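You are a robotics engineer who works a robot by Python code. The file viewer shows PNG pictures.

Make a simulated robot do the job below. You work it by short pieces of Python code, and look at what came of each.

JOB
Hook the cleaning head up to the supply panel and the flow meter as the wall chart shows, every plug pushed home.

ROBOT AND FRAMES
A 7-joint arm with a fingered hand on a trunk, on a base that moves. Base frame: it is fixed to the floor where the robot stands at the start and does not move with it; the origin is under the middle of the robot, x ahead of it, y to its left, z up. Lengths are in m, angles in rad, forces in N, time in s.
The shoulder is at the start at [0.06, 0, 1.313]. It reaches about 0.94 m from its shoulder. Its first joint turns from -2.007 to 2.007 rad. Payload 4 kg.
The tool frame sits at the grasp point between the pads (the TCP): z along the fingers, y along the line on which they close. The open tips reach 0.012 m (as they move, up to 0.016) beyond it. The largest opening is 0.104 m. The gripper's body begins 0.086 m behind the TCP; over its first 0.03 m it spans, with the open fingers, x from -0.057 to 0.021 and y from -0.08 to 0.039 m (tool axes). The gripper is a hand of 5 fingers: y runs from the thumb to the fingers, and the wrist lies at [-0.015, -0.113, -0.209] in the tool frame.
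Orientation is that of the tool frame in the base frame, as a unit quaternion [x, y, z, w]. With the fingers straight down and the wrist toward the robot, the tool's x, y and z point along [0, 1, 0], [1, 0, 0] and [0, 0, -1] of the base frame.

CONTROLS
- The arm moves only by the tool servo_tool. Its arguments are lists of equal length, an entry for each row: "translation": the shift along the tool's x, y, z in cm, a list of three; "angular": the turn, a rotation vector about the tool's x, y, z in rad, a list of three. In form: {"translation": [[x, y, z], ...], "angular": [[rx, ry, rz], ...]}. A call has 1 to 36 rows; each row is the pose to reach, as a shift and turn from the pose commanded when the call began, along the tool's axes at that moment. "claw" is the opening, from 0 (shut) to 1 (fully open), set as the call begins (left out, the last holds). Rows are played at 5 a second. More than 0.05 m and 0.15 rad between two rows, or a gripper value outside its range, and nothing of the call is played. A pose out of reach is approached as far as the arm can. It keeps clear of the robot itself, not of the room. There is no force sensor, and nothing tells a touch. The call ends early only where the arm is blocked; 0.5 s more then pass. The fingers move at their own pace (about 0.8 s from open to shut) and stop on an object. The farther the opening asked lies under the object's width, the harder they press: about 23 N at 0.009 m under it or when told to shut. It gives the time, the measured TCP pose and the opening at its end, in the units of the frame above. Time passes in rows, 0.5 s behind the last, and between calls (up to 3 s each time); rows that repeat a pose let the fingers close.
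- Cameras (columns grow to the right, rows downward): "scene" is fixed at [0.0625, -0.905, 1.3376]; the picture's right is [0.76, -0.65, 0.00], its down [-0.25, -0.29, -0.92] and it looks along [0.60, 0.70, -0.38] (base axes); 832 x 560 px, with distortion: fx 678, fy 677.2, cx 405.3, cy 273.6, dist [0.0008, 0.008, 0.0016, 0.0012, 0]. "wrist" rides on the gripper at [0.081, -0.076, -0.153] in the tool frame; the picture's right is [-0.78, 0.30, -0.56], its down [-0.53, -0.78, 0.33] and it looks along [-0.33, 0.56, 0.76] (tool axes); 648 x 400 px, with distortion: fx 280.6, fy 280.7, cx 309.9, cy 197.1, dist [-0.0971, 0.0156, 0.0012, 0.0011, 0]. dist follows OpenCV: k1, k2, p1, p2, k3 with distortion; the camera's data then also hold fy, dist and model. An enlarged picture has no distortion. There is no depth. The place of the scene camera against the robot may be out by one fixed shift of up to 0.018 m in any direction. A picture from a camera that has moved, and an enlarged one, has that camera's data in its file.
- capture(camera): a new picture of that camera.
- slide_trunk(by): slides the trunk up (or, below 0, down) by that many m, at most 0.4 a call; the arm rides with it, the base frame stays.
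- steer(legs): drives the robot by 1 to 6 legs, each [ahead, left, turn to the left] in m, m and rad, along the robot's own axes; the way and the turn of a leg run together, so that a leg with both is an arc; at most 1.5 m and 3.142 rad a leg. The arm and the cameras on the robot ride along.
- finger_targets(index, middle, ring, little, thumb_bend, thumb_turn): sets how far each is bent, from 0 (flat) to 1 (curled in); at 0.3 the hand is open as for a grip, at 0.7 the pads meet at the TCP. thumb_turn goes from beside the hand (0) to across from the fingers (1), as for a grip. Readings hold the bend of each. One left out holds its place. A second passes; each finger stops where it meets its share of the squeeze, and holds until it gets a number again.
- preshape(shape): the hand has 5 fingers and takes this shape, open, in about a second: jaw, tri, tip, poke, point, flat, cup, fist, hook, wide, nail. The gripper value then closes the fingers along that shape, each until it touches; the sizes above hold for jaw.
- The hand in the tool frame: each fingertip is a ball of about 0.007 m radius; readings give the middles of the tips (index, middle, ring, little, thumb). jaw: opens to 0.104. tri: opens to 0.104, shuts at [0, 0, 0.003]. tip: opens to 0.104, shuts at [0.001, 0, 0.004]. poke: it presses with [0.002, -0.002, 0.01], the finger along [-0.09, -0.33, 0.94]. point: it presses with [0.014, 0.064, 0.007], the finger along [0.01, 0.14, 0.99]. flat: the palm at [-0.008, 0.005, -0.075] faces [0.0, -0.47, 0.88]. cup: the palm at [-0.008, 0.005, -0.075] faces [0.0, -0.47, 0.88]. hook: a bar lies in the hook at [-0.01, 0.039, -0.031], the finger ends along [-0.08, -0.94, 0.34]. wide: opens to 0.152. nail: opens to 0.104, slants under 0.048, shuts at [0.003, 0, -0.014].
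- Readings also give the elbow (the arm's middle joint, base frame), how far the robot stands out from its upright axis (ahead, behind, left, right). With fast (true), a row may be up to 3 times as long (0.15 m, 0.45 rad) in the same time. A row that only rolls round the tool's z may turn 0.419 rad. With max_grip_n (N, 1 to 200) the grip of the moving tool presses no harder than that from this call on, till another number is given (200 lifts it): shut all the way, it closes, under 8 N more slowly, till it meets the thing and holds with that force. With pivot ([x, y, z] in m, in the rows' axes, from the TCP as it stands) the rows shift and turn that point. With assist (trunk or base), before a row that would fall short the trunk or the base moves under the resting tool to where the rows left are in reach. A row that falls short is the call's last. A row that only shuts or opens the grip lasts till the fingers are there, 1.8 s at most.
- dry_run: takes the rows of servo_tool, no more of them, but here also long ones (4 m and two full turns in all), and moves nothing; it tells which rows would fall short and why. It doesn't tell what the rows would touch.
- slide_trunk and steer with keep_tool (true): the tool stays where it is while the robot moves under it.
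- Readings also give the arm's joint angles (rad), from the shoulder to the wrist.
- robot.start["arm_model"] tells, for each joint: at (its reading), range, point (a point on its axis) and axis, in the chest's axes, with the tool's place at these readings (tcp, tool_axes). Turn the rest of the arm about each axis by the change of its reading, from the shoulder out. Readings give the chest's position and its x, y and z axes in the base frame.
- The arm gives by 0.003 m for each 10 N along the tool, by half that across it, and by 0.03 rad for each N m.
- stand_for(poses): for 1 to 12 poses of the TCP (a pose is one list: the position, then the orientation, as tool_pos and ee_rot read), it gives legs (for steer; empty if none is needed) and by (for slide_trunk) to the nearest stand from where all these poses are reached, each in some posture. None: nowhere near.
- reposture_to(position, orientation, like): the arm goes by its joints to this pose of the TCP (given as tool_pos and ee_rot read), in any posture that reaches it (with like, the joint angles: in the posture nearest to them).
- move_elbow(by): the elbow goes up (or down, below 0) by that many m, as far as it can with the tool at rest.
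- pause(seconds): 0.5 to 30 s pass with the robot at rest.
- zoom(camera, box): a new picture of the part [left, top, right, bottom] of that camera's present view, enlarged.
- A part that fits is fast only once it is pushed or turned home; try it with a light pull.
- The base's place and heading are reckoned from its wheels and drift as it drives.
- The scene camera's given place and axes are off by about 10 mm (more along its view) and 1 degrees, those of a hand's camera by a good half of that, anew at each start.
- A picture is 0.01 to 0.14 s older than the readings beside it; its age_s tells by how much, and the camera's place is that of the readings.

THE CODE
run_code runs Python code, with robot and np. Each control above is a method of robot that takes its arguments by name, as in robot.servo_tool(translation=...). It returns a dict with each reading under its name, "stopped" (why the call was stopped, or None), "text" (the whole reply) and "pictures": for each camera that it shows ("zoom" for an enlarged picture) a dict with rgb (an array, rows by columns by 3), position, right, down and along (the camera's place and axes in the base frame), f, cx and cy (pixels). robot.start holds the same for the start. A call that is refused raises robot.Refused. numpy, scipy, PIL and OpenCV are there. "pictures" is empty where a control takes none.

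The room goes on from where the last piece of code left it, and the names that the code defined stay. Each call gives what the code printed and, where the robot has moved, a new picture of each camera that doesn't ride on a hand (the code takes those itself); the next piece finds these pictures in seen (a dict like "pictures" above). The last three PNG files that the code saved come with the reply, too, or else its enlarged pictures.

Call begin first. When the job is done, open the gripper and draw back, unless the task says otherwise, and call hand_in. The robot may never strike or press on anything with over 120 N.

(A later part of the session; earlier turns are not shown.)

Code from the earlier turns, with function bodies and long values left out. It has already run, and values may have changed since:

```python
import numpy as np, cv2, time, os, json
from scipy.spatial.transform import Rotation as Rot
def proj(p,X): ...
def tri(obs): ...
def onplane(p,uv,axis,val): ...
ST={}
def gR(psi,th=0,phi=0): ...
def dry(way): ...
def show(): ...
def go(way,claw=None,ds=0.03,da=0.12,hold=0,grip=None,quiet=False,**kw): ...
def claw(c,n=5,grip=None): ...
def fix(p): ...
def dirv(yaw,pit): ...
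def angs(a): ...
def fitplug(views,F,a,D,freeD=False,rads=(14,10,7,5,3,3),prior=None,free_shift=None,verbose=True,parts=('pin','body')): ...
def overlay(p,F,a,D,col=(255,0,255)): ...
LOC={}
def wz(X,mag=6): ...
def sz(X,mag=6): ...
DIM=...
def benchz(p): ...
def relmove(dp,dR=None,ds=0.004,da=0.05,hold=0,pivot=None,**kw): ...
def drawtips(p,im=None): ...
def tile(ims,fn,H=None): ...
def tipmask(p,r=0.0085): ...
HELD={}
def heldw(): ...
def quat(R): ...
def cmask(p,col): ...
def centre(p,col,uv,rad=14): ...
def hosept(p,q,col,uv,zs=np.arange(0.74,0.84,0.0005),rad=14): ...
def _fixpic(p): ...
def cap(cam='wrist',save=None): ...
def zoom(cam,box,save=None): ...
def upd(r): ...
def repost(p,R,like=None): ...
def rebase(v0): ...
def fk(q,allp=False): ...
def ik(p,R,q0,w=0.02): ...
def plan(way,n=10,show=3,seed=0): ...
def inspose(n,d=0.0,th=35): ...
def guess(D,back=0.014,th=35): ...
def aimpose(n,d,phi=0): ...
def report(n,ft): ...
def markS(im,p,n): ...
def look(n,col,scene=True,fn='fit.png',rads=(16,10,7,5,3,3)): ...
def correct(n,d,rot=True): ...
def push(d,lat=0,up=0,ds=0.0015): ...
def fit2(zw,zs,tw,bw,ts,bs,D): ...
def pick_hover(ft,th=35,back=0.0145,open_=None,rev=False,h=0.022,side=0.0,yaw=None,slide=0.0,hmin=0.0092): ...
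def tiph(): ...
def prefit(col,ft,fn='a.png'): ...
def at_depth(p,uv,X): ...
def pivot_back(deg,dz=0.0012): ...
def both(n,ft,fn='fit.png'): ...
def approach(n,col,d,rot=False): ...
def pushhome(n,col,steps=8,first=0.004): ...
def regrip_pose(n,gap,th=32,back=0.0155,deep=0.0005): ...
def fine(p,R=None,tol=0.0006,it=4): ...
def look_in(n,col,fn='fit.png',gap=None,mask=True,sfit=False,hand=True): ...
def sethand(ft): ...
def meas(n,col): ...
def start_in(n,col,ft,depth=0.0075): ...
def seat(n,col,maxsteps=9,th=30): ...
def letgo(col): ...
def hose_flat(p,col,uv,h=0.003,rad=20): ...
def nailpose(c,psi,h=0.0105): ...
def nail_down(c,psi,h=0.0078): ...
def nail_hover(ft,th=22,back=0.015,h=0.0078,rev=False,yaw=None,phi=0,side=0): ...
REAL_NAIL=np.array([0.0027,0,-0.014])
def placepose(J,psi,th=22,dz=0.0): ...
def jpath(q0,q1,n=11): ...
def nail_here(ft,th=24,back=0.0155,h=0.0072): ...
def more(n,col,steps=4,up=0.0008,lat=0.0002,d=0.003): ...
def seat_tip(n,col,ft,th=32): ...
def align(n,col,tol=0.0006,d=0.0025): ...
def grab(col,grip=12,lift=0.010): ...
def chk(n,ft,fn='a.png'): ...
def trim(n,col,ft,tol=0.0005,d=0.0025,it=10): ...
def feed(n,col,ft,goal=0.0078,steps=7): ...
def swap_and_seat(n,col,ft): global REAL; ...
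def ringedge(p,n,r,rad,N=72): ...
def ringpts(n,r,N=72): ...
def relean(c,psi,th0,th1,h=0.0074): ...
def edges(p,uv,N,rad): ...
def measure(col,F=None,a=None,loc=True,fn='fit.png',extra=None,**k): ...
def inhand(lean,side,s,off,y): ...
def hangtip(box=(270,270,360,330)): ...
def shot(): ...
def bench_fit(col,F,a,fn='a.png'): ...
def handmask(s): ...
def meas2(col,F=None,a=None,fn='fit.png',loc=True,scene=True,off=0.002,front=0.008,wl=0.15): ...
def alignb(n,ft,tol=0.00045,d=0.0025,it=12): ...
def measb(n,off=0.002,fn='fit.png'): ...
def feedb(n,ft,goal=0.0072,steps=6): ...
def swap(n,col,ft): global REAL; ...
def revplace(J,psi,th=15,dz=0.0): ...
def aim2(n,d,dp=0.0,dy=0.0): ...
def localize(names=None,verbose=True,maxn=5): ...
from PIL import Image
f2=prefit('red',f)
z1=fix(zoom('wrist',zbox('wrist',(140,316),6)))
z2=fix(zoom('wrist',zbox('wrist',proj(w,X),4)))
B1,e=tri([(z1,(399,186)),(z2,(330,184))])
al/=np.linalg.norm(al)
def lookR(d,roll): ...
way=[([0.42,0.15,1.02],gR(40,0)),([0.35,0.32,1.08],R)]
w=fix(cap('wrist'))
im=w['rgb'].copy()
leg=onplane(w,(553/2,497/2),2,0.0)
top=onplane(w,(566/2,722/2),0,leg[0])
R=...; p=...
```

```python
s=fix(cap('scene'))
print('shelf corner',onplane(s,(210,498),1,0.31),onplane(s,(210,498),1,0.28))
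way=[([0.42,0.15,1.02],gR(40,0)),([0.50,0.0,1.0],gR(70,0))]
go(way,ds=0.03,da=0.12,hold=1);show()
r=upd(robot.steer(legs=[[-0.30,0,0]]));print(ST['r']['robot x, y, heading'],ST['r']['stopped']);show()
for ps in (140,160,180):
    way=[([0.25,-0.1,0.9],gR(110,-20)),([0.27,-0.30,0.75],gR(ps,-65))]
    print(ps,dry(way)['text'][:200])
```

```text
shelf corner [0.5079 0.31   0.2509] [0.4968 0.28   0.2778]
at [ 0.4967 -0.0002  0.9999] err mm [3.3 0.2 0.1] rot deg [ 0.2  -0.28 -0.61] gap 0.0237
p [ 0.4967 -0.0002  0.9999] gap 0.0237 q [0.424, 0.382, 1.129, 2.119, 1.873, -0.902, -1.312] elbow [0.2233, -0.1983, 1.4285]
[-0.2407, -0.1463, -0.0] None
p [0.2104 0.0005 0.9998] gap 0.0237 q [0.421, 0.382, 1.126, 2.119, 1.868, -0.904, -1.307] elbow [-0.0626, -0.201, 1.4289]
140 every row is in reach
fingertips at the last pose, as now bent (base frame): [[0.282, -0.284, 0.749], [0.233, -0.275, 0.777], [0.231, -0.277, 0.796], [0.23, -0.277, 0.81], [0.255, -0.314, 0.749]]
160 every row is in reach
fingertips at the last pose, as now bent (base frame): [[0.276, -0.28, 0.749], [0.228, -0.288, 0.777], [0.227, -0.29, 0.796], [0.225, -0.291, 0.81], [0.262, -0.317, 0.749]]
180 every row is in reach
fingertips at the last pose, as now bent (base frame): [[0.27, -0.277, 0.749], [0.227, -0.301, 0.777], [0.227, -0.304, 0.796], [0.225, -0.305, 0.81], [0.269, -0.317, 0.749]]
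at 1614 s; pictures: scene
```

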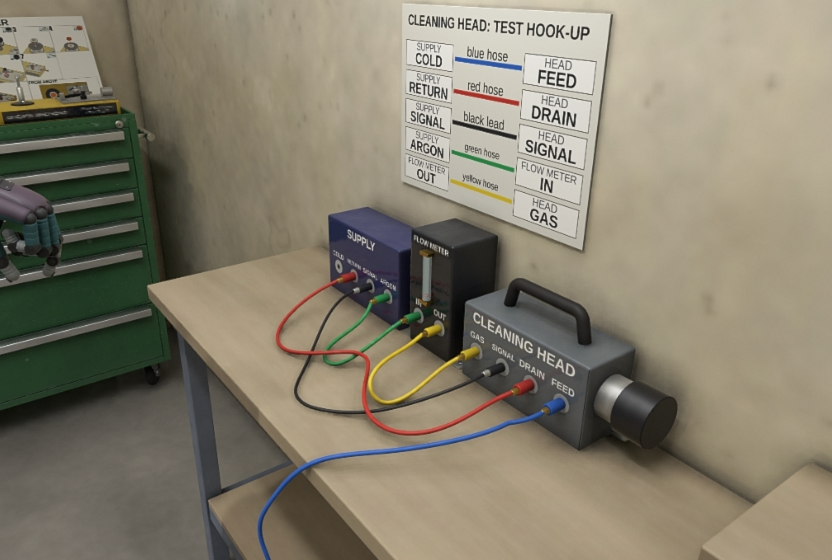

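```python
RB=gR(150,-66)
go([([0.24,-0.1,0.9],gR(110,-20)),([0.26,-0.27,0.76],RB)],ds=0.03,da=0.1,hold=1);show()
upd(robot.preshape(shape='nail')); REAL=REAL_NAIL
claw(0.27,n=4)
upd(robot.slide_trunk(by=-0.38));show();print(ST['r']['stopped'],ST['r']['trunk travel left (down, up)'])
w=fix(cap('wrist'));im=w['rgb'].copy();u=proj(w,B1);cv2.circle(im,(int(u[0]),int(u[1])),6,(255,0,255),1)
Image.fromarray(im).resize((1296,800)).save('a.png')
```

```text
at [ 0.2571 -0.2679  0.7606] err mm [ 2.9 -2.1 -0.6] rot deg [-0.34  0.16  0.2 ] gap 0.0237
p [ 0.2571 -0.2679  0.7606] gap 0.0237 q [0.791, 1.319, 0.222, 2.096, -0.756, -1.265, -1.663] elbow [0.057, -0.3856, 1.1914]
gap 0.0286 tips [[0.003, 0.0218, -0.014], [-0.0089, -0.0028, -0.0467], [0.0017, -0.0217, -0.015]] p [ 0.2576 -0.2683  0.7603]
p [ 0.2565 -0.2677  0.3813] gap 0.0286 q [0.785, 1.326, 0.218, 2.091, -0.756, -1.271, -1.662] elbow [0.0573, -0.3844, 0.8113]
None [-0.303, 0.687]
at 1628 s; pictures: scene, a.png
```

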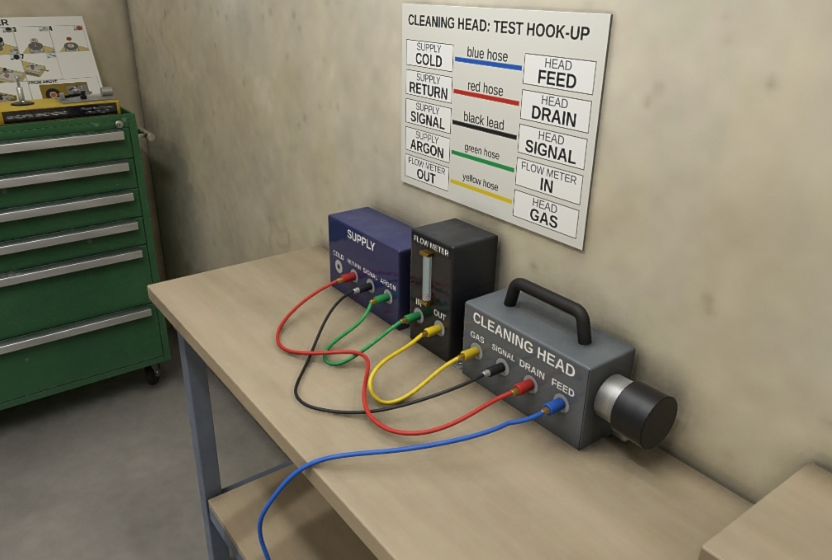

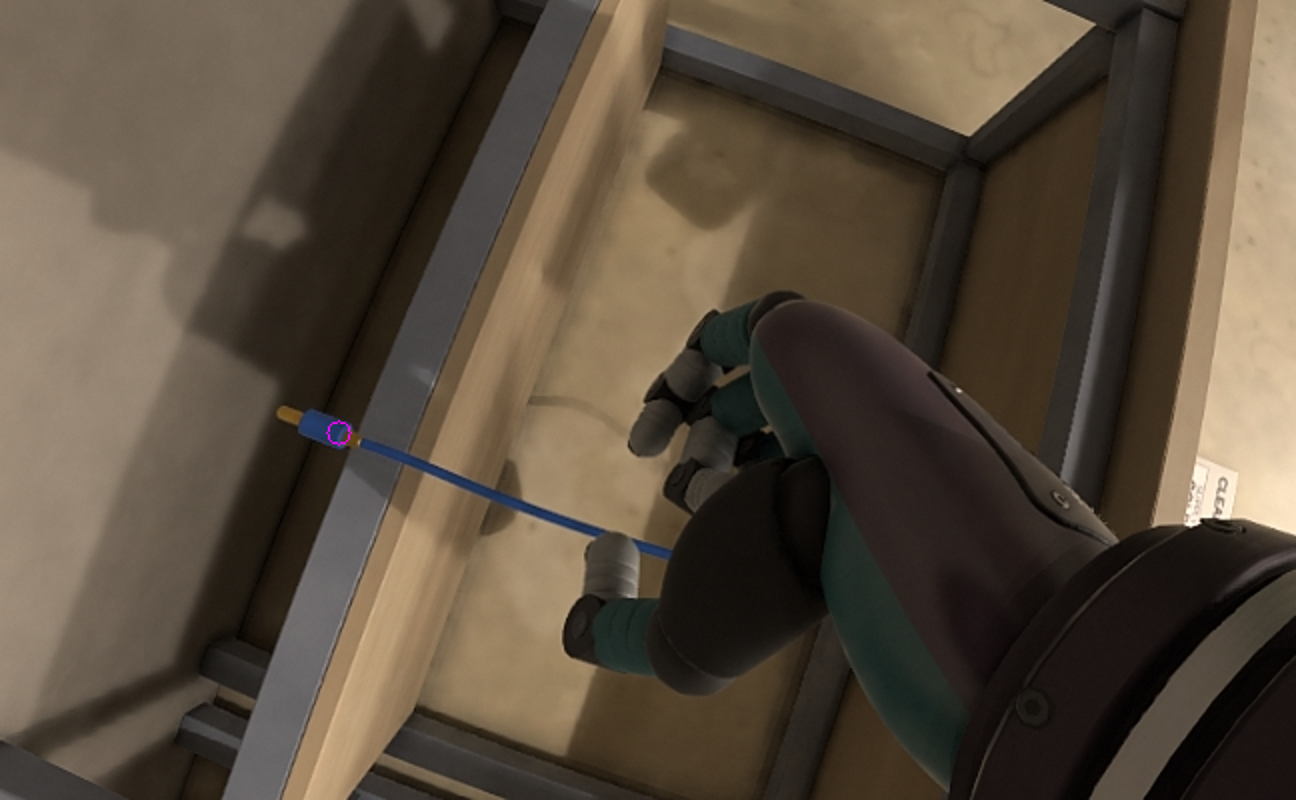

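```python
D=DIM['blue']
localize(verbose=False);za=wz(B1-[0,0,0.018],6)
go(([0.325,-0.264,0.37],RB),ds=0.02,hold=1)
upd(robot.slide_trunk(by=-0.15));show();print(ST['r']['stopped'])
upd(robot.pause(seconds=0.5))
localize();zb=wz(B1-[0,0,0.018],4)
tile([za['rgb'],zb['rgb']],'a.png')
```

```text
at [ 0.3238 -0.2626  0.3696] err mm [ 1.2 -1.4  0.4] rot deg [0.1  0.23 0.16] gap 0.0286
p [ 0.3238 -0.2641  0.2196] gap 0.0286 q [0.707, 1.333, 0.291, 1.927, -0.663, -1.133, -1.625] elbow [0.0783, -0.3661, 0.6548]
None
loc {'GAS': 0, 'OUT': 0, 'HSIG': 0, 'IN': 2, 'SSIG': 0} d [0. 0. 0. 0. 0. 0.] tool [ 0.3229 -0.2634  0.2184] vs reading [-0.8  1.1 -0.4]
at 1632 s; pictures: scene, a.png
```

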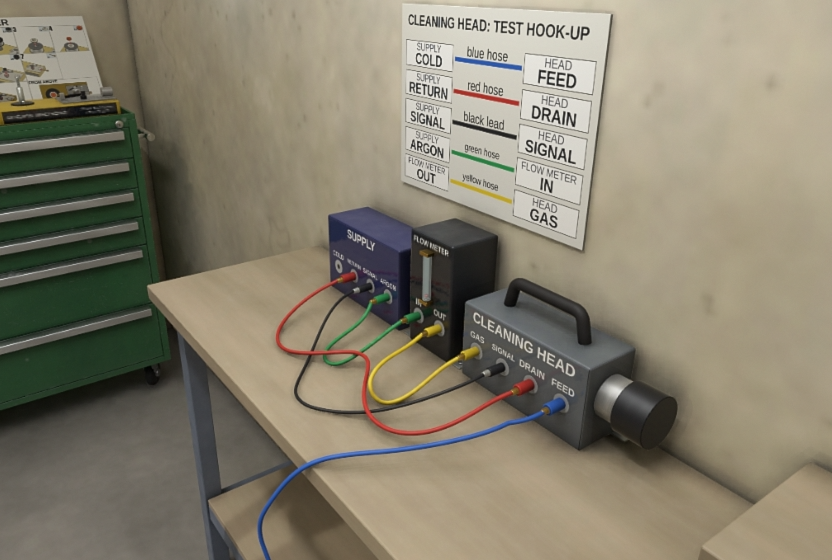

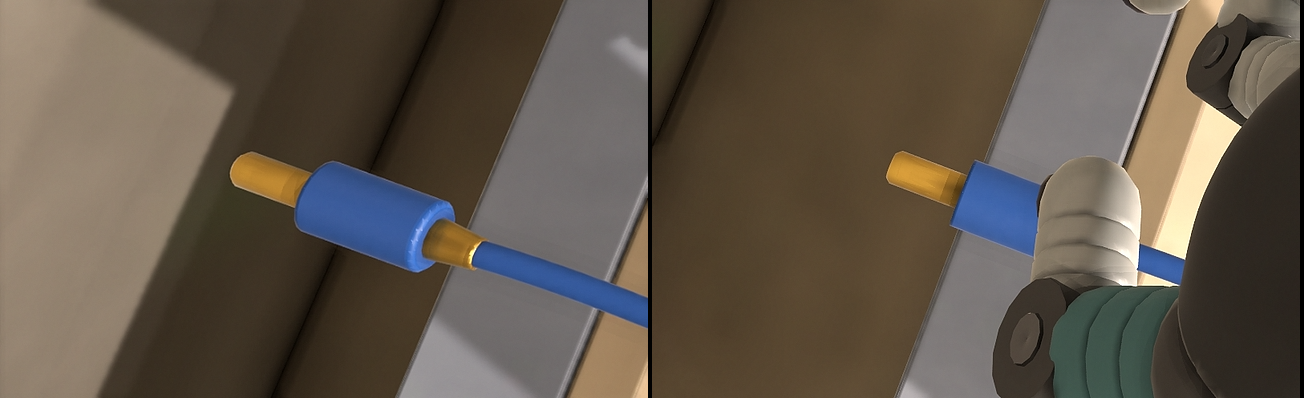

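```python
T,e=tri([(za,(240,169)),(zb,(894-652,166))]);print(T,e)
a=np.array([0,0,-1.0])
zb=tipmask(zb)
f=fitplug([za,zb],T-a*D[3],a,D,free_shift=[0.001,0.001],rads=(14,10,7,5,3,3))
print(f['F'],f['a'])
tile([overlay(za,f['F'],f['a'],D),overlay(zb,f['F'],f['a'],D)],'b.png')
def side_target(f,back=0.0178):
    t=np.array(ST['r']['fingertips']);m=(t[0]+t[4])/2
    c=f['F']-f['a']*back
    return c-RB@m
ap=dirv(150-180,0)
p=side_target(f)
relmove(p-ap*0.028-LOC['tp'],RB@LOC['tR'].T,ds=0.008,hold=3)
f2=measure('blue',F=f['F'],a=f['a'],fn='a.png');print(f2['F'],f2['a'])
```

```text
[ 0.3894 -0.3022  0.1834] [0.0003220805086690428, 0.0003220805086690119]
<string>:68: RuntimeWarning: invalid value encountered in divide
<string>:37: RuntimeWarning: Mean of empty slice.
numpy/_core/_methods.py:136: RuntimeWarning: invalid value encountered in divide
  ret = um.true_divide(
Traceback (most recent call last):
  File "code250", line 5, in <module>
    f=fitplug([za,zb],T-a*D[3],a,D,free_shift=[0.001,0.001],rads=(14,10,7,5,3,3))
ValueError: attempt to get argmax of an empty sequence
at 1632 s; pictures: none, as the robot has not moved
```

```python
def fitrot(views,F,a,D,**k):
    Q=Rot.align_vectors([[1,0,0]],[a])[0].as_matrix()
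    vs=[]
    for z in views:
        v=dict(z)
        for key in ('position','right','down','along'): v[key]=Q@np.array(z[key])
        vs.append(v)
    f=fitplug(vs,Q@F,Q@a,D,**k)
    f['ims']=[overlay(v,f['F'],f['a'],D) for v in vs]
    f['F']=Q.T@f['F'];f['a']=Q.T@f['a'];return f
f=fitrot([za,zb],T-a*D[3],a,D,free_shift=[0.001,0.001],rads=(14,10,7,5,3,3))
print(f['F'],f['a']);tile(f['ims'],'b.png')
def side_target(f,back=0.0178):
    t=np.array(ST['r']['fingertips']);m=(t[0]+t[4])/2
    c=f['F']-f['a']*back
    return c-RB@m
def airfit(F,a,fn='a.png'):
    localize(verbose=False);z=tipmask(wz(F-a*0.004,5))
    f=fitrot([z],F,a,DIM['blue'],rads=(30,20,14,10,7,5,3,3),verbose=False)
    print('inl %.2f'%f['inl'],f['F'],f['a'],end=' ');sethand(f)
    if fn: tile([drawtips(z,f['ims'][0])],fn)
    return f
ap=dirv(150-180,0)
p=side_target(f)
relmove(p-ap*0.028-LOC['tp'],RB@LOC['tR'].T,ds=0.008,hold=3)
f2=airfit(f['F'],f['a'])
```

```text
F [-0.2006 -0.3021  0.3896] yaw,pitch [ 0.1 -0.4] D [ 7.9    26.      3.8999 17.9   ] inl [(0, 'pin', 53, 53), (0, 'body', 132, 133), (1, 'pin', 61, 61), (1, 'body', 93, 148)] sd [0.28 0.26 0.53 0.06 0.2 ] shifts [-0.23  0.49 -0.06  0.23 -0.49  0.06]
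[ 0.3896 -0.3021  0.2006] [-0.0078  0.0024 -1.    ]
inl 0.82 [ 0.3912 -0.3019  0.2007] [-0.003   0.0038 -1.    ] in hand: F [ 6.8 -0.4 20. ] lean 23.6 side 0.1 s=-17.4 below pads 29.5 y -0.4 gap 0.0286
at 1634 s; pictures: scene, b.png, a.png
```

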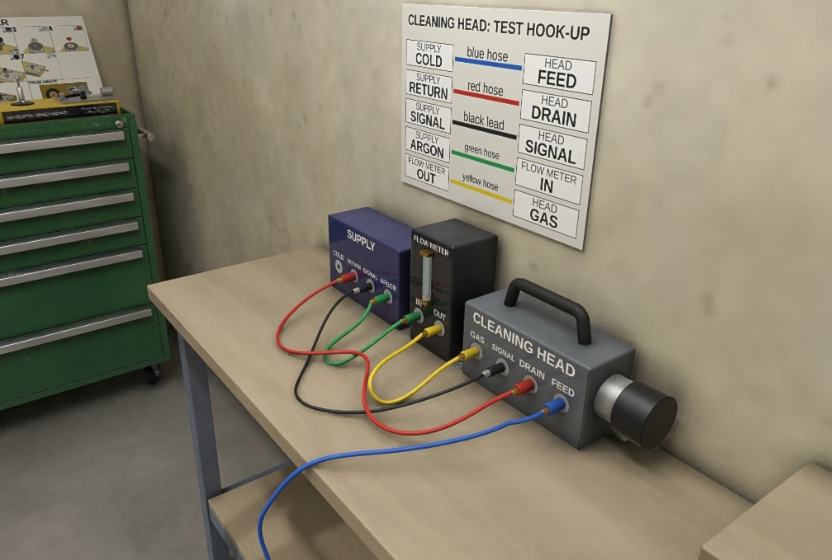

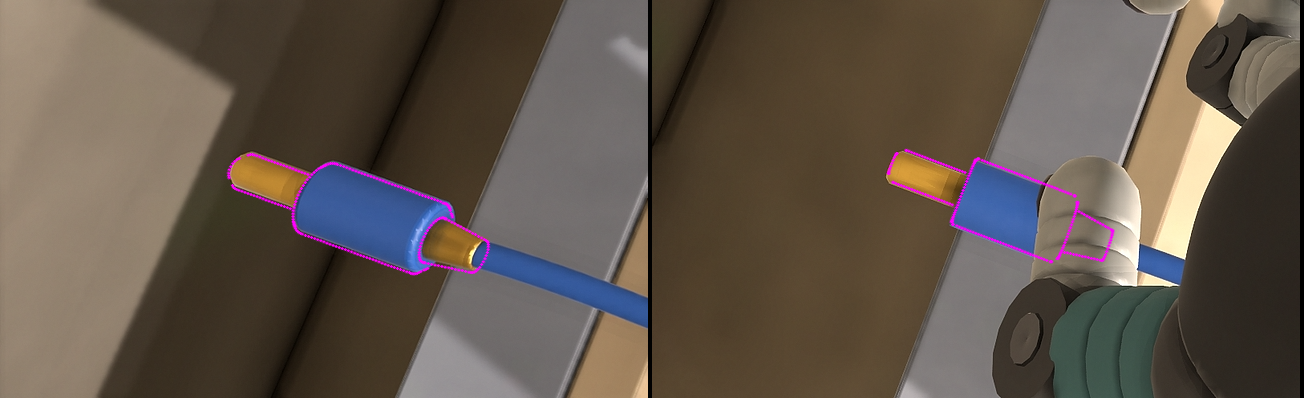

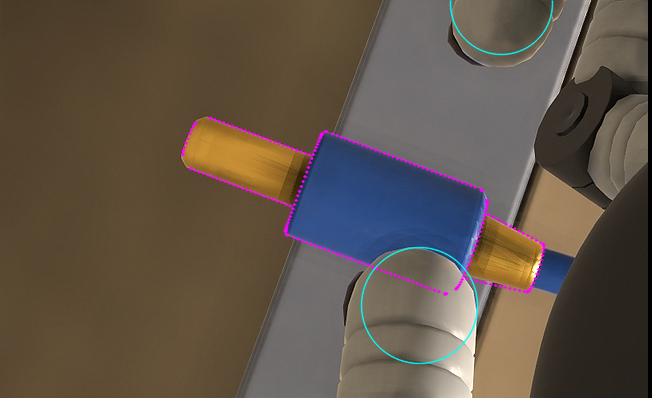

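```python
RB=gR(150,-77)
p=side_target(f2,0.017)
relmove(p-ap*0.014-LOC['tp'],RB@LOC['tR'].T,ds=0.004,da=0.04,hold=3)
f3=airfit(f2['F'],f2['a'],fn=None)
p=side_target(f3,0.017)
relmove(p-LOC['tp'],ds=0.003,hold=3)
f4=airfit(f3['F'],f3['a'])
```

```text
inl 0.91 [ 0.3909 -0.3021  0.201 ] [ 0.0014  0.0025 -1.    ] in hand: F [15.9  0.2  2.7] lean 13.2 side -0.1 s=-16.6 below pads 13.2 y 0.2 gap 0.0286
inl 0.97 [ 0.3911 -0.305   0.1983] [ 0.0018  0.0003 -1.    ] in hand: F [19.5 -2.4 -9.2] lean 13.3 side -0.1 s=-17.5 below pads 0.8 y -2.3 gap 0.0286
at 1639 s; pictures: scene, a.png
```

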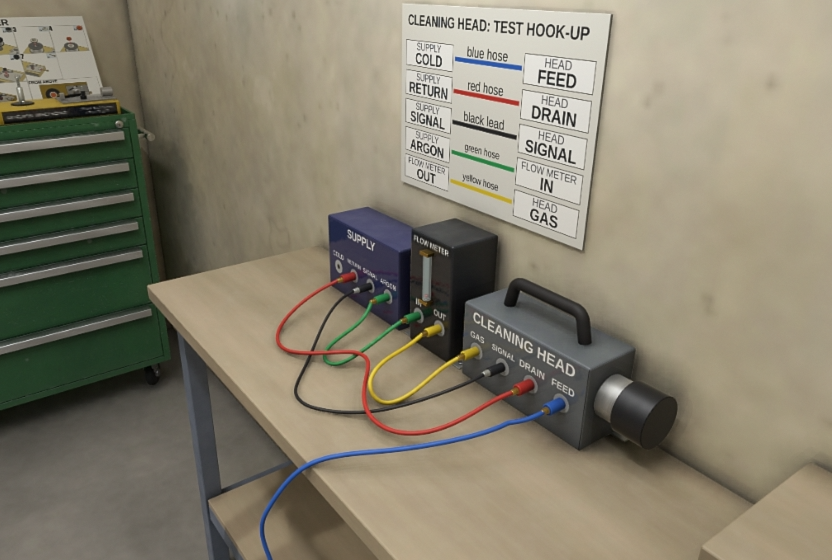

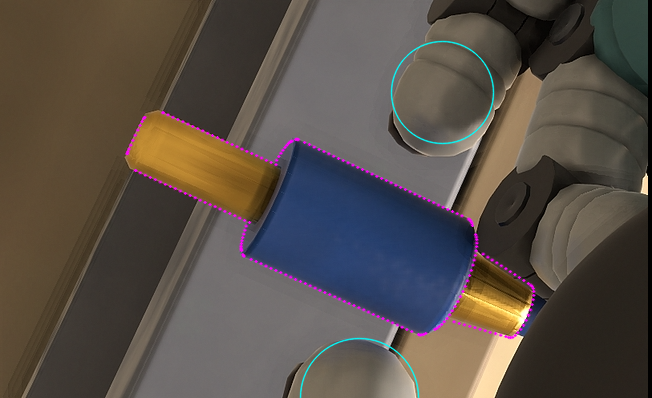

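```python
relmove(ap*0.001+[0,0,-0.001],hold=2)
f4=airfit(f4['F'],f4['a'],fn=None);print(LOC['inl'])
f4=airfit(f4['F'],f4['a'],fn=None)
if abs(HELD['off'])<0.002 and -0.019<HELD['s']<-0.014:
    claw(0,n=8,grip=5)
    f5=airfit(f4['F'],f4['a'],fn=None)
    claw(0,n=3,grip=20)
    f5=airfit(f5['F'],f5['a'])
```

```text
inl 0.96 [ 0.3897 -0.3052  0.1975] [ 0.0053  0.0014 -1.    ] in hand: F [18.8 -2.8 -9.5] lean 13.4 side -0.1 s=-16.7 below pads 0.6 y -2.8 gap 0.0286
{'GAS': 0, 'HSIG': 4, 'DRAIN': 0, 'OUT': 0, 'SSIG': 0}
inl 0.95 [ 0.3897 -0.3052  0.1975] [ 0.004   0.0016 -1.    ] in hand: F [18.8 -2.8 -9.5] lean 13.3 side -0.1 s=-16.7 below pads 0.6 y -2.8 gap 0.0286
gap 0.0102 tips [[0.0041, 0.0121, -0.0134], [-0.0086, -0.0034, -0.0558], [0.0032, -0.0142, -0.0144]] p [ 0.4035 -0.3099  0.2159]
inl 0.66 [ 0.3893 -0.3018  0.1971] [-0.0376  0.0995 -0.9943] in hand: F [ 20.   -0.1 -11.5] lean 8.4 side 3.5 s=-17.4 below pads -0.1 y -1.2 gap 0.0102
gap 0.0097 tips [[0.0053, 0.0098, -0.0145], [-0.0079, -0.0009, -0.0576], [0.0018, -0.0142, -0.0154]] p [ 0.4035 -0.3099  0.2159]
inl 0.68 [ 0.3865 -0.3038  0.1975] [-0.0738 -0.0184 -0.9971] in hand: F [ 19.9  -3.3 -13. ] lean 10.0 side -3.4 s=-17.3 below pads -2.0 y -2.3 gap 0.0097
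at 1643 s; pictures: scene, a.png
```

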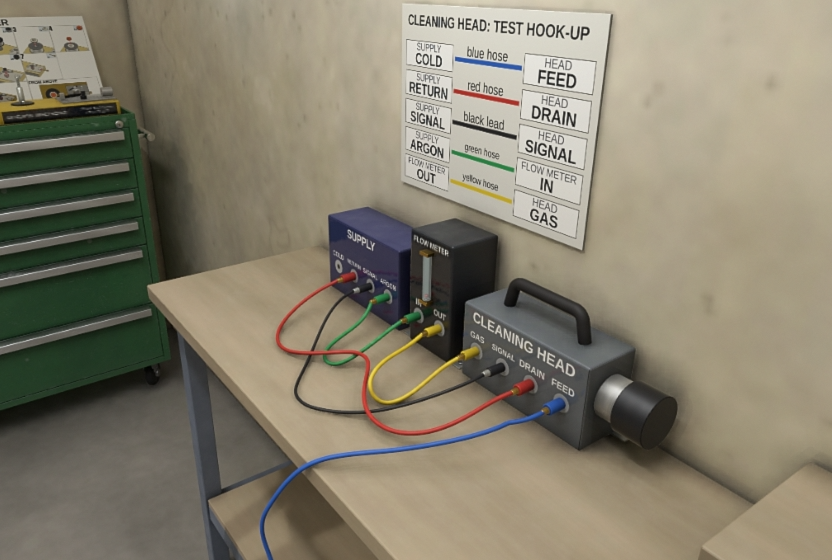

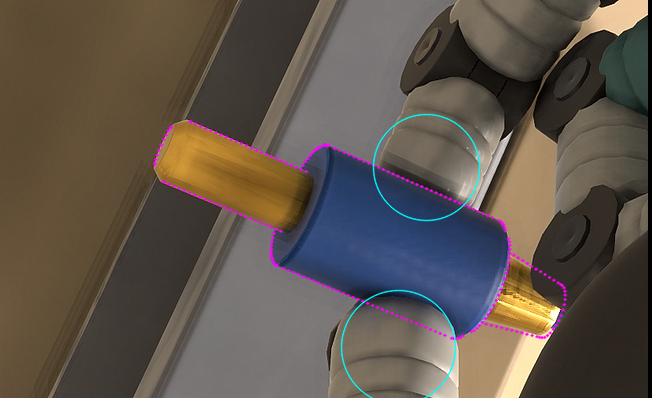

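```python
way=[([0.29,-0.16,0.27],gR(135,-50)),([0.275,0.02,0.40],gR(115,-15))]
print(dry(way)['text'][:200])
go(way,ds=0.012,da=0.05,hold=2);show()
f5=airfit(*heldw()) if False else None
localize(verbose=False);f5=airfit(*heldw())
```

```text
every row is in reach
fingertips at the last pose, as now bent (base frame): [[0.281, 0.034, 0.413], [0.271, 0.027, 0.459], [0.275, 0.013, 0.469], [0.279, 0.003, 0.477], [0.261, 0.02, 0.414]]
at [0.2798 0.0192 0.3982] err mm [-4.8  0.8  1.8] rot deg [-0.08 -0.11 -0.09] gap 0.0083
p [0.2798 0.0192 0.3982] gap 0.0083 q [0.398, 0.773, 1.045, 2.016, 1.316, -0.747, -1.85] elbow [0.0445, -0.239, 0.8247]
inl 0.63 [0.2681 0.0399 0.4063] [-0.3692  0.8502 -0.3754] in hand: F [ 20.3  -1.5 -13.8] lean 7.1 side 1.3 s=-17.5 below pads -2.0 y -1.9 gap 0.0083
at 1652 s; pictures: scene, a.png
```

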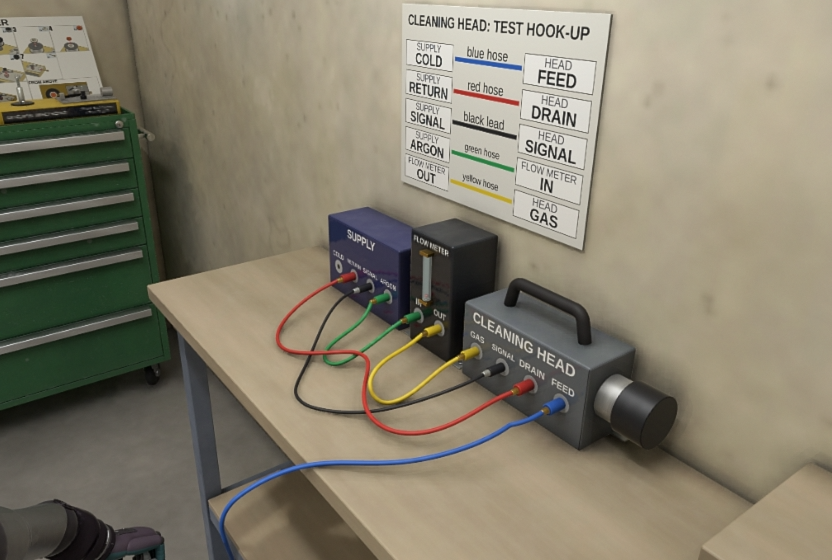

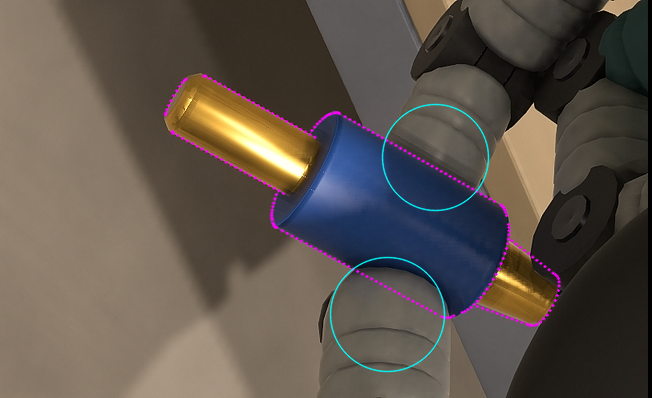

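```python
upd(robot.slide_trunk(by=0.2));show()
way=[([0.28,0.13,0.63],gR(103,12))]
print(dry(way)['text'][:100])
go(way,ds=0.012,da=0.05,hold=2);show()
localize(verbose=False);f5=airfit(*heldw())
```

```text
p [0.2787 0.0179 0.5978] gap 0.0083 q [0.403, 0.77, 1.051, 2.018, 1.323, -0.747, -1.855] elbow [0.0425, -0.245, 1.0222]
every row is in reach
fingertips at the last pose, as now bent (base frame): [[0.288, 0.135, 0.645],
at [0.2805 0.1302 0.6292] err mm [-0.5 -0.2  0.8] rot deg [ 0.16 -0.01  0.12] gap 0.0083
p [0.2805 0.1302 0.6292] gap 0.0083 q [0.351, 0.873, 1.173, 1.871, 1.489, -0.668, -1.6] elbow [0.0706, -0.2388, 0.9994]
inl 0.62 [0.2756 0.1455 0.6473] [-0.1949  0.9776  0.0791] in hand: F [ 20.3  -1.4 -13.8] lean 7.3 side 1.4 s=-17.4 below pads -2.0 y -1.8 gap 0.0083
at 1658 s; pictures: scene, a.png
```

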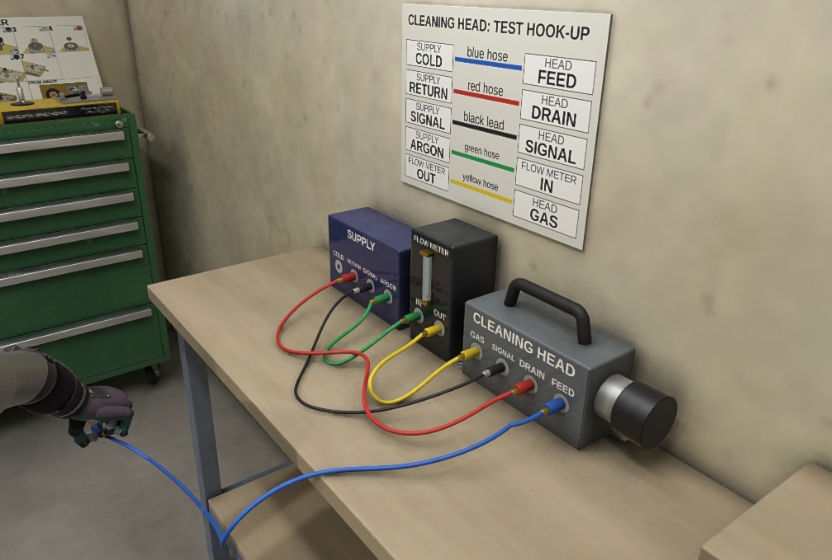

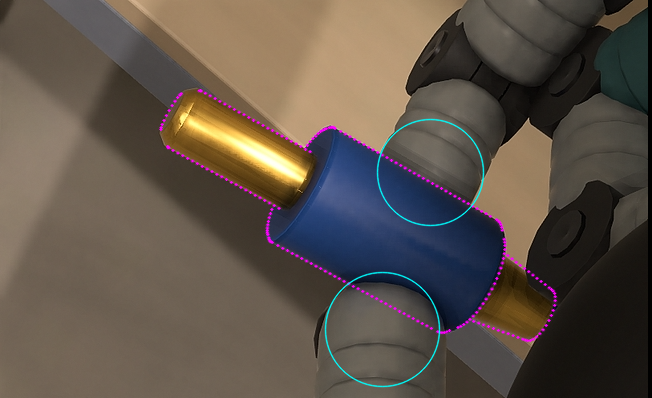

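```python
upd(robot.slide_trunk(by=0.33));show();print(ST['r']['chest position'])
go(([0.29,0.13,0.93],gR(95,28)),ds=0.01,da=0.05,hold=2)
localize();f5=airfit(*heldw())
```

```text
p [0.2819 0.1321 0.959 ] gap 0.0081 q [0.354, 0.871, 1.18, 1.869, 1.497, -0.67, -1.609] elbow [0.0698, -0.2369, 1.3249]
[-0.2395, -0.146, 1.1004]
at [0.2878 0.1287 0.9319] err mm [ 2.2  1.3 -1.9] rot deg [-0.13  0.31  0.08] gap 0.0081
loc {'COLD': 72, 'RET': 53, 'SSIG': 55, 'ARGON': 56, 'GAS': 57} d [-1.72 -0.13 -0.08  0.18  0.58 -1.56] tool [0.2857 0.1278 0.9317] vs reading [-2.1 -0.8 -0.3]
inl 0.59 [0.2833 0.1389 0.9538] [-0.0477  0.9326  0.3577] in hand: F [ 20.4  -1.4 -14.2] lean 7.2 side 1.9 s=-17.4 below pads -2.4 y -1.9 gap 0.0081
at 1665 s; pictures: scene, a.png
```

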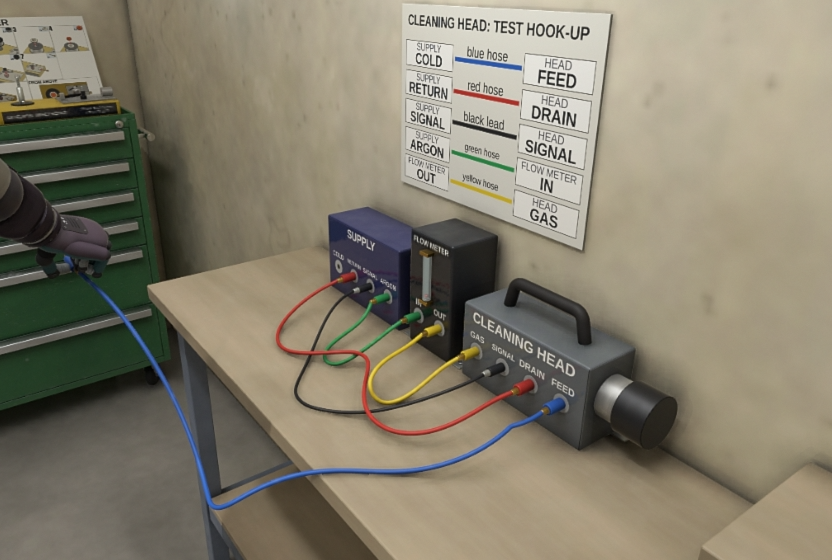

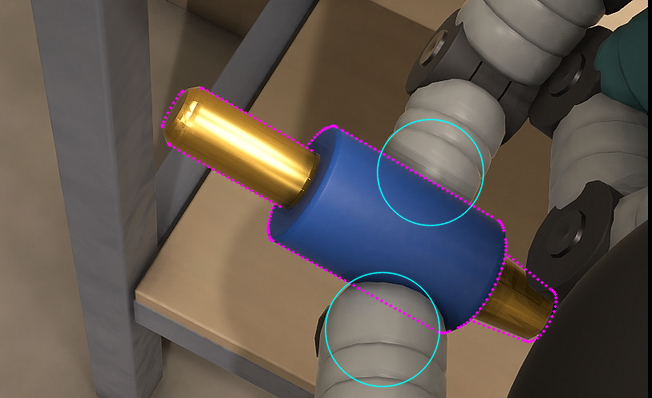

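```python
way=[([0.40,0.20,0.96],gR(85,28)),([0.53,0.23,0.95],gR(70,28))]
print(dry(way)['text'][:100])
go(way,ds=0.01,da=0.05,hold=2);show()
localize();f5=airfit(*heldw())
```

```text
every row is in reach
fingertips at the last pose, as now bent (base frame): [[0.536, 0.224, 0.962],
at [0.5316 0.2305 0.9487] err mm [-1.6 -0.5  1.3] rot deg [ 0.18 -0.38  0.24] gap 0.0081
p [0.5316 0.2305 0.9487] gap 0.0081 q [-0.159, 1.325, 1.063, 0.796, 1.496, -0.827, -1.487] elbow [0.1544, -0.0934, 1.1901]
loc {'COLD': 47, 'RET': 41, 'SSIG': 56, 'ARGON': 56, 'GAS': 56} d [-1.85  0.74 -1.18  0.52  1.03 -0.85] tool [0.5292 0.2306 0.9471] vs reading [-2.4  0.1 -1.6]
inl 0.62 [0.532  0.2416 0.9693] [0.3464 0.8611 0.3722] in hand: F [ 20.3  -1.4 -14.4] lean 5.8 side 1.3 s=-17.4 below pads -2.2 y -1.8 gap 0.0081
at 1672 s; pictures: scene, a.png
```

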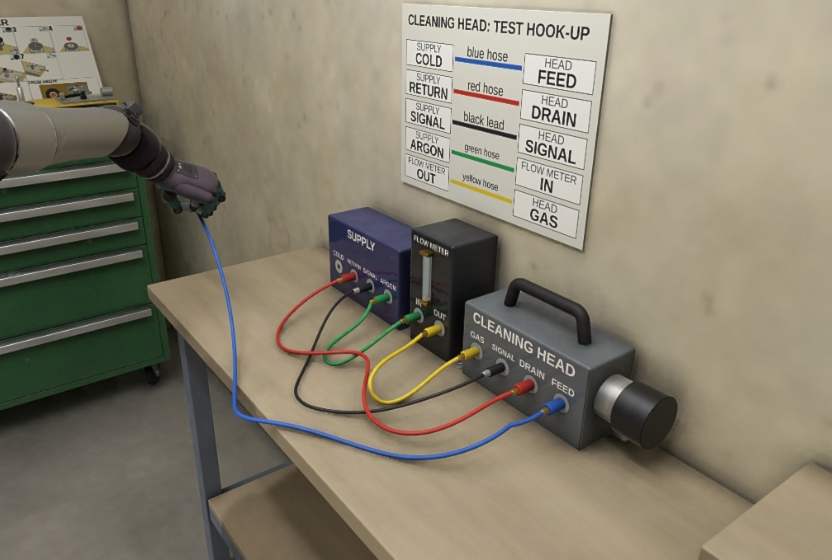

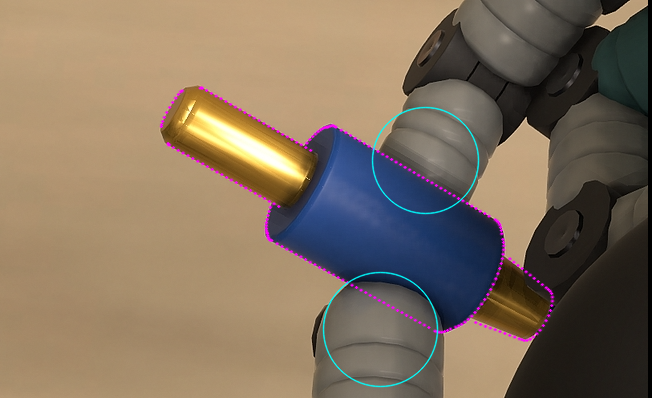

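```python
upd(robot.steer(legs=[[0.28,0,0]],keep_tool=True));print(ST['r']['robot x, y, heading'],ST['r']['stopped']);show()
way=[([0.60,0.21,0.90],gR(50,27))]
print(dry(way)['text'][:100])
go(way,ds=0.01,da=0.05,hold=2);show()
localize();f5=airfit(*heldw())
```

```text
[0.0401, -0.1436, 0.007] None
p [0.5298 0.2331 0.9473] gap 0.0084 q [-0.045, 0.934, 1.084, 1.845, 1.234, -1.051, -0.564] elbow [0.3816, -0.1273, 1.3099]
every row is in reach
fingertips at the last pose, as now bent (base frame): [[0.605, 0.204, 0.915],
at [0.5994 0.2105 0.902 ] err mm [ 0.6 -0.5 -2. ] rot deg [-0.29  0.33 -0.14] gap 0.0084
p [0.5994 0.2105 0.902 ] gap 0.0084 q [-0.159, 1.079, 0.953, 1.613, 1.274, -1.206, -0.424] elbow [0.4061, -0.0947, 1.2678]
loc {'COLD': 72, 'RET': 55, 'SSIG': 56, 'ARGON': 56, 'GAS': 56} d [ 0.32 -0.21 -1.   -0.08  0.08  0.05] tool [0.6011 0.2106 0.9014] vs reading [ 1.7  0.1 -0.6]
inl 0.61 [0.6073 0.2203 0.924 ] [0.6116 0.6947 0.3784] in hand: F [ 20.5  -1.5 -14.8] lean 5.0 side 1.3 s=-17.6 below pads -2.4 y -1.9 gap 0.0084
at 1681 s; pictures: scene, a.png
```

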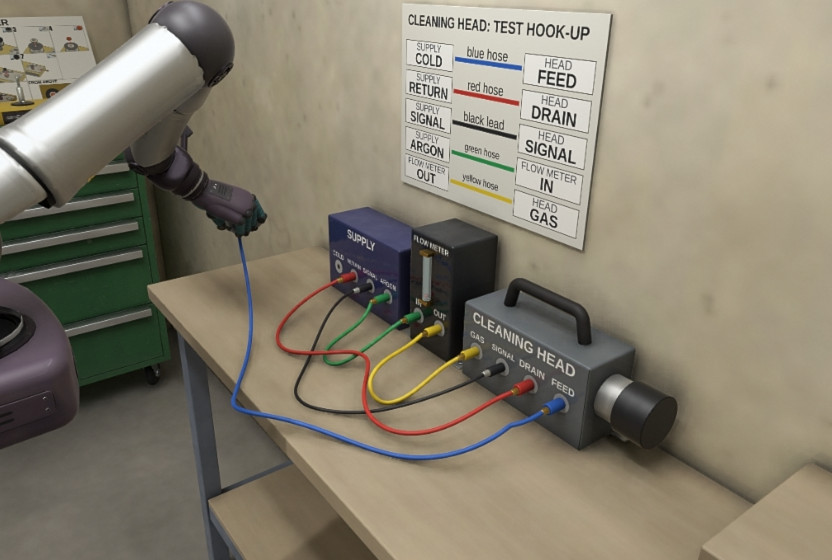

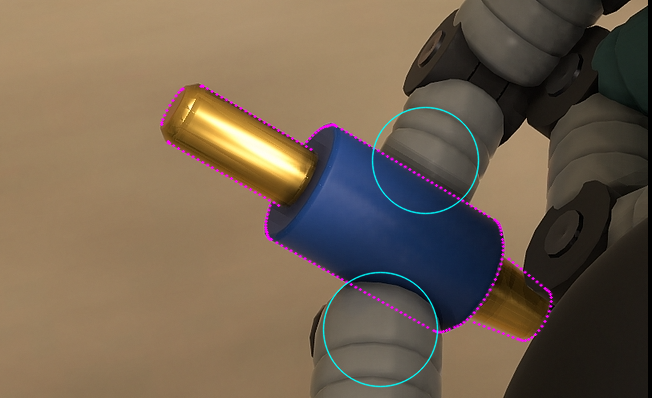

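```python
t=np.array(ST['r']['fingertips']);m=(t[0]+t[4])/2
c=np.array([0.675,0.255,0.0]);c[2]=benchz(c)+0.0092
R0=gR(52,26)
way=[(c-R0@m+[-0.01,-0.005,0.06],R0),(c-R0@m+[0,0,0.015],R0),(c-R0@m+[0,0,0.006],R0)]
print(dry(way)['text'][:100])
go(way,ds=0.008,da=0.06,hold=2)
localize(maxn=4);print(tiph())
relmove((c-R0@m-LOC['tp'])*[0.5,0.5,1],ds=0.002,hold=2)
localize(verbose=False,maxn=4);print(tiph())
ft=measure('blue',extra=[sz(heldw()[0],5)['rgb']],fn='a.png');print(ft['F'],angs(ft['a']));show()
```

```text
every row is in reach
fingertips at the last pose, as now bent (base frame): [[0.683, 0.251, 0.793],
at [0.6781 0.2565 0.7782] err mm [-0.5  0.1  1.6] rot deg [ 0.04 -0.13 -0.08] gap 0.0084
loc {'COLD': 72, 'RET': 55, 'SSIG': 57, 'IN': 57} d [ 0.96 -0.93  0.38 -0.44 -0.24  1.12] tool [0.6788 0.255  0.7788] vs reading [ 0.7 -1.4  0.6]
[14.  14.4]
[9.1 9.6]
inl 0.58 in hand: F [ 20.6  -1.6 -14.4] lean 6.3 side 0.9 s=-17.7 below pads -2.4 y -1.9 gap 0.0084
[0.6856 0.2674 0.7959] (np.float64(51.08101056207851), np.float64(19.579640363110723))
p [0.6783 0.2574 0.7737] gap 0.0084 q [-0.321, 1.433, 0.831, 1.129, 1.171, -1.047, -0.574] elbow [0.4283, -0.0345, 1.1471]
at 1687 s; pictures: scene, a.png
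```

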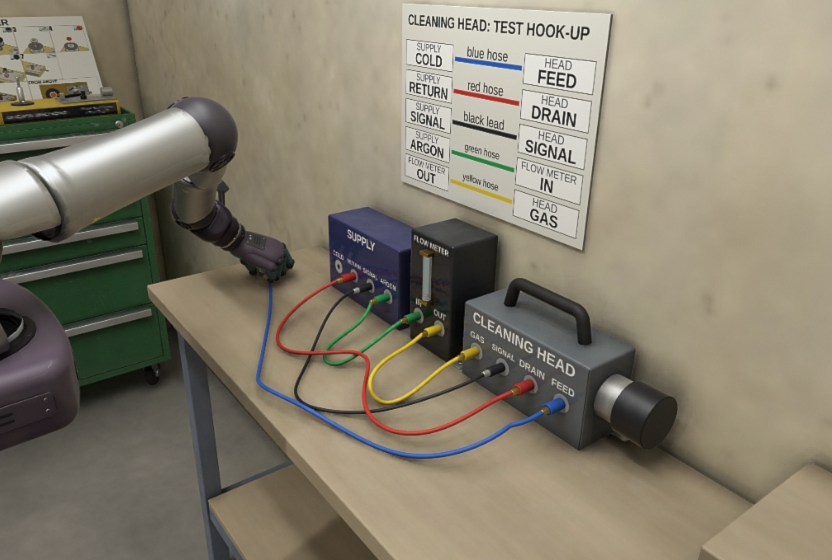

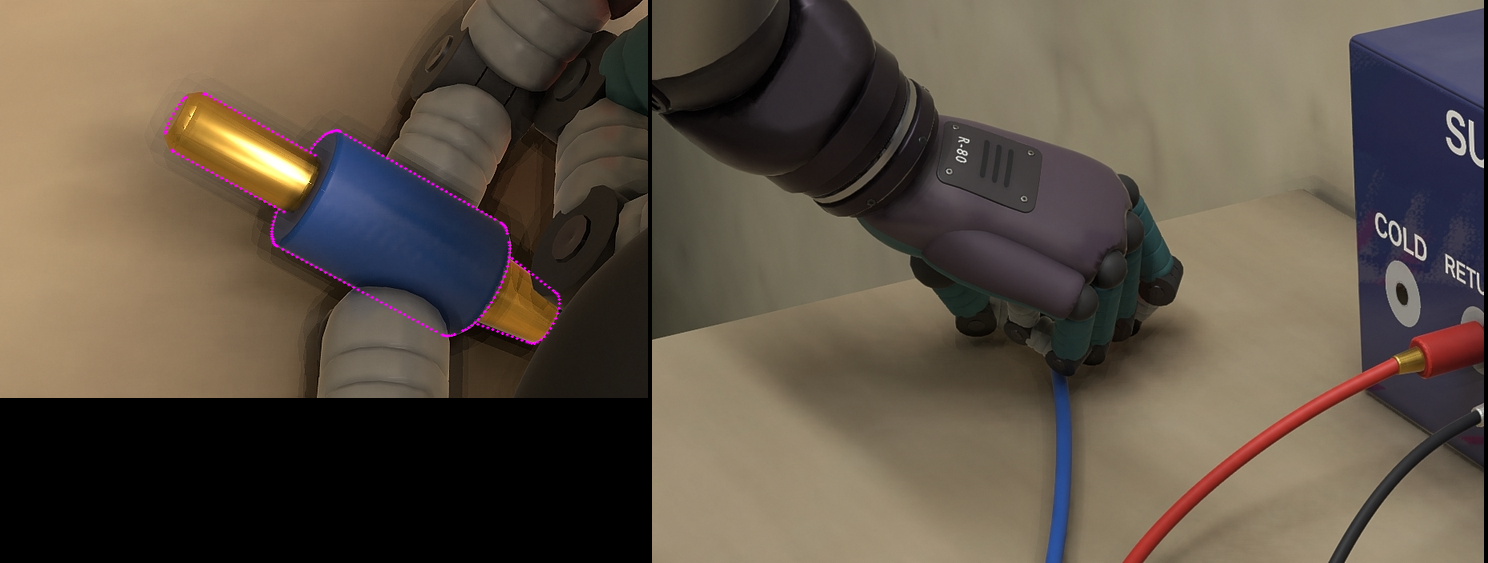

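```python
relmove(-dirv(52,0)*0.008+[0,0,0.0005],ds=0.003,hold=2)
claw(0.19,n=5,grip=5)
localize(verbose=False,maxn=3)
F,a=inhand(24,0,0.017,0.001,-0.0016)
ft=measure('blue',F=F,a=a,fn='b.png',loc=False)
if -0.021<HELD['s']<-0.013:
    claw(0,n=7,grip=5)
    ft=measure('blue',fn=None)
    claw(0,n=3,grip=20)
    relmove([0,0,0.012],hold=2)
    ft=measure('blue',extra=[sz(ft['F'],5)['rgb']],fn='a.png');print(ft['F'],angs(ft['a']))
```

```text
gap 0.0194 tips [[0.0029, 0.017, -0.0145], [-0.0082, -0.0036, -0.0492], [0.0029, -0.0184, -0.0147]] p [0.6734 0.2512 0.7739]
inl 0.95 in hand: F [19.   2.4 -7.4] lean 20.4 side 3.7 s=-17.7 below pads 0.5 y 1.3 gap 0.0194
gap 0.0116 tips [[0.0034, 0.0126, -0.0134], [-0.008, -0.0044, -0.0536], [0.0026, -0.0136, -0.0146]] p [0.6734 0.2512 0.7737]
inl 0.69 in hand: F [19.2 -1.6 -8.7] lean 18.3 side -1.5 s=-17.4 below pads -0.1 y -1.2 gap 0.0116
gap 0.0108 tips [[0.0022, 0.0126, -0.0133], [-0.0082, -0.0027, -0.0573], [0.0026, -0.0136, -0.0146]] p [0.6734 0.2512 0.7737]
inl 0.69 in hand: F [19.4 -1.5 -8.8] lean 17.5 side -1.6 s=-17.5 below pads -0.1 y -1.0 gap 0.0107
[0.6812 0.2618 0.8022] (np.float64(53.533828705308785), np.float64(8.290904427396194))
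at 1693 s; pictures: scene, b.png, a.png
```

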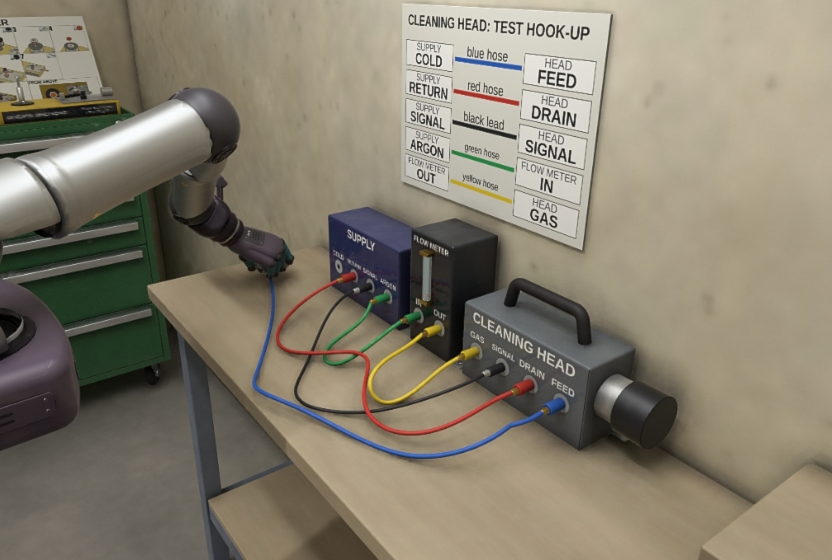

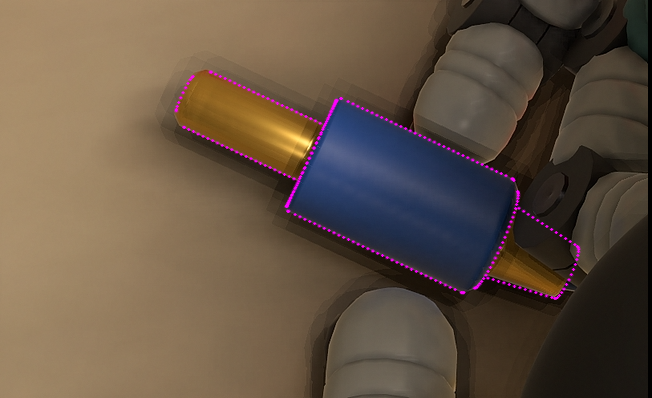

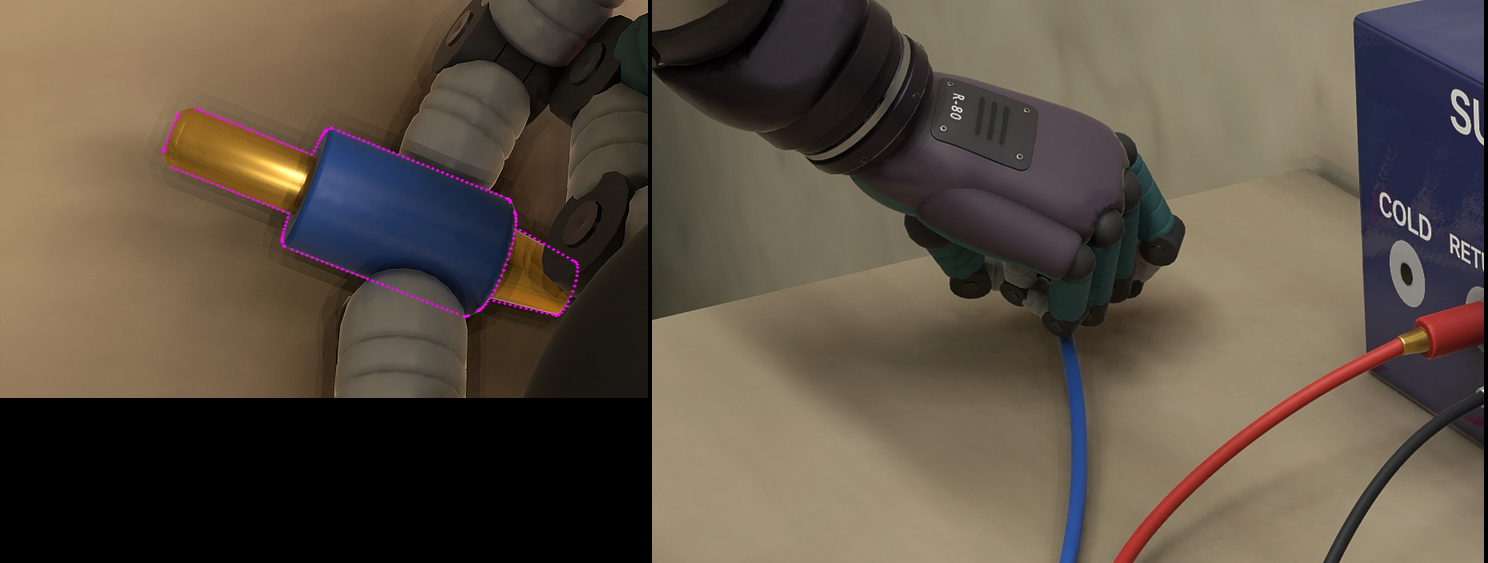

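```python
relmove([0,0,-0.0115],ds=0.003,hold=2)
localize(verbose=False,maxn=3);print(tiph())
claw(0,n=8,grip=1)
ft=measure('blue',fn=None)
if np.degrees(np.arcsin(HELD['a'][2]))<22:
    claw(0.165,n=5)
    ft=measure('blue',fn='b.png')
```

```text
[ 9.7 11.1]
gap 0.0115 tips [[0.0032, 0.0134, -0.0134], [-0.0079, -0.0047, -0.05], [0.0027, -0.0151, -0.0141]] p [0.6733 0.2519 0.7753]
inl 0.69 in hand: F [19.1 -1.6 -7.7] lean 19.5 side -0.4 s=-17.6 below pads 0.5 y -1.5 gap 0.0115
gap 0.0183 tips [[0.0032, 0.0171, -0.014], [-0.0077, -0.004, -0.0469], [0.0032, -0.0173, -0.0149]] p [0.6733 0.2519 0.7754]
inl 0.79 in hand: F [17.3  2.2 -3.1] lean 20.3 side -0.3 s=-17.4 below pads 5.2 y 2.3 gap 0.0183
at 1698 s; pictures: scene, b.png
```

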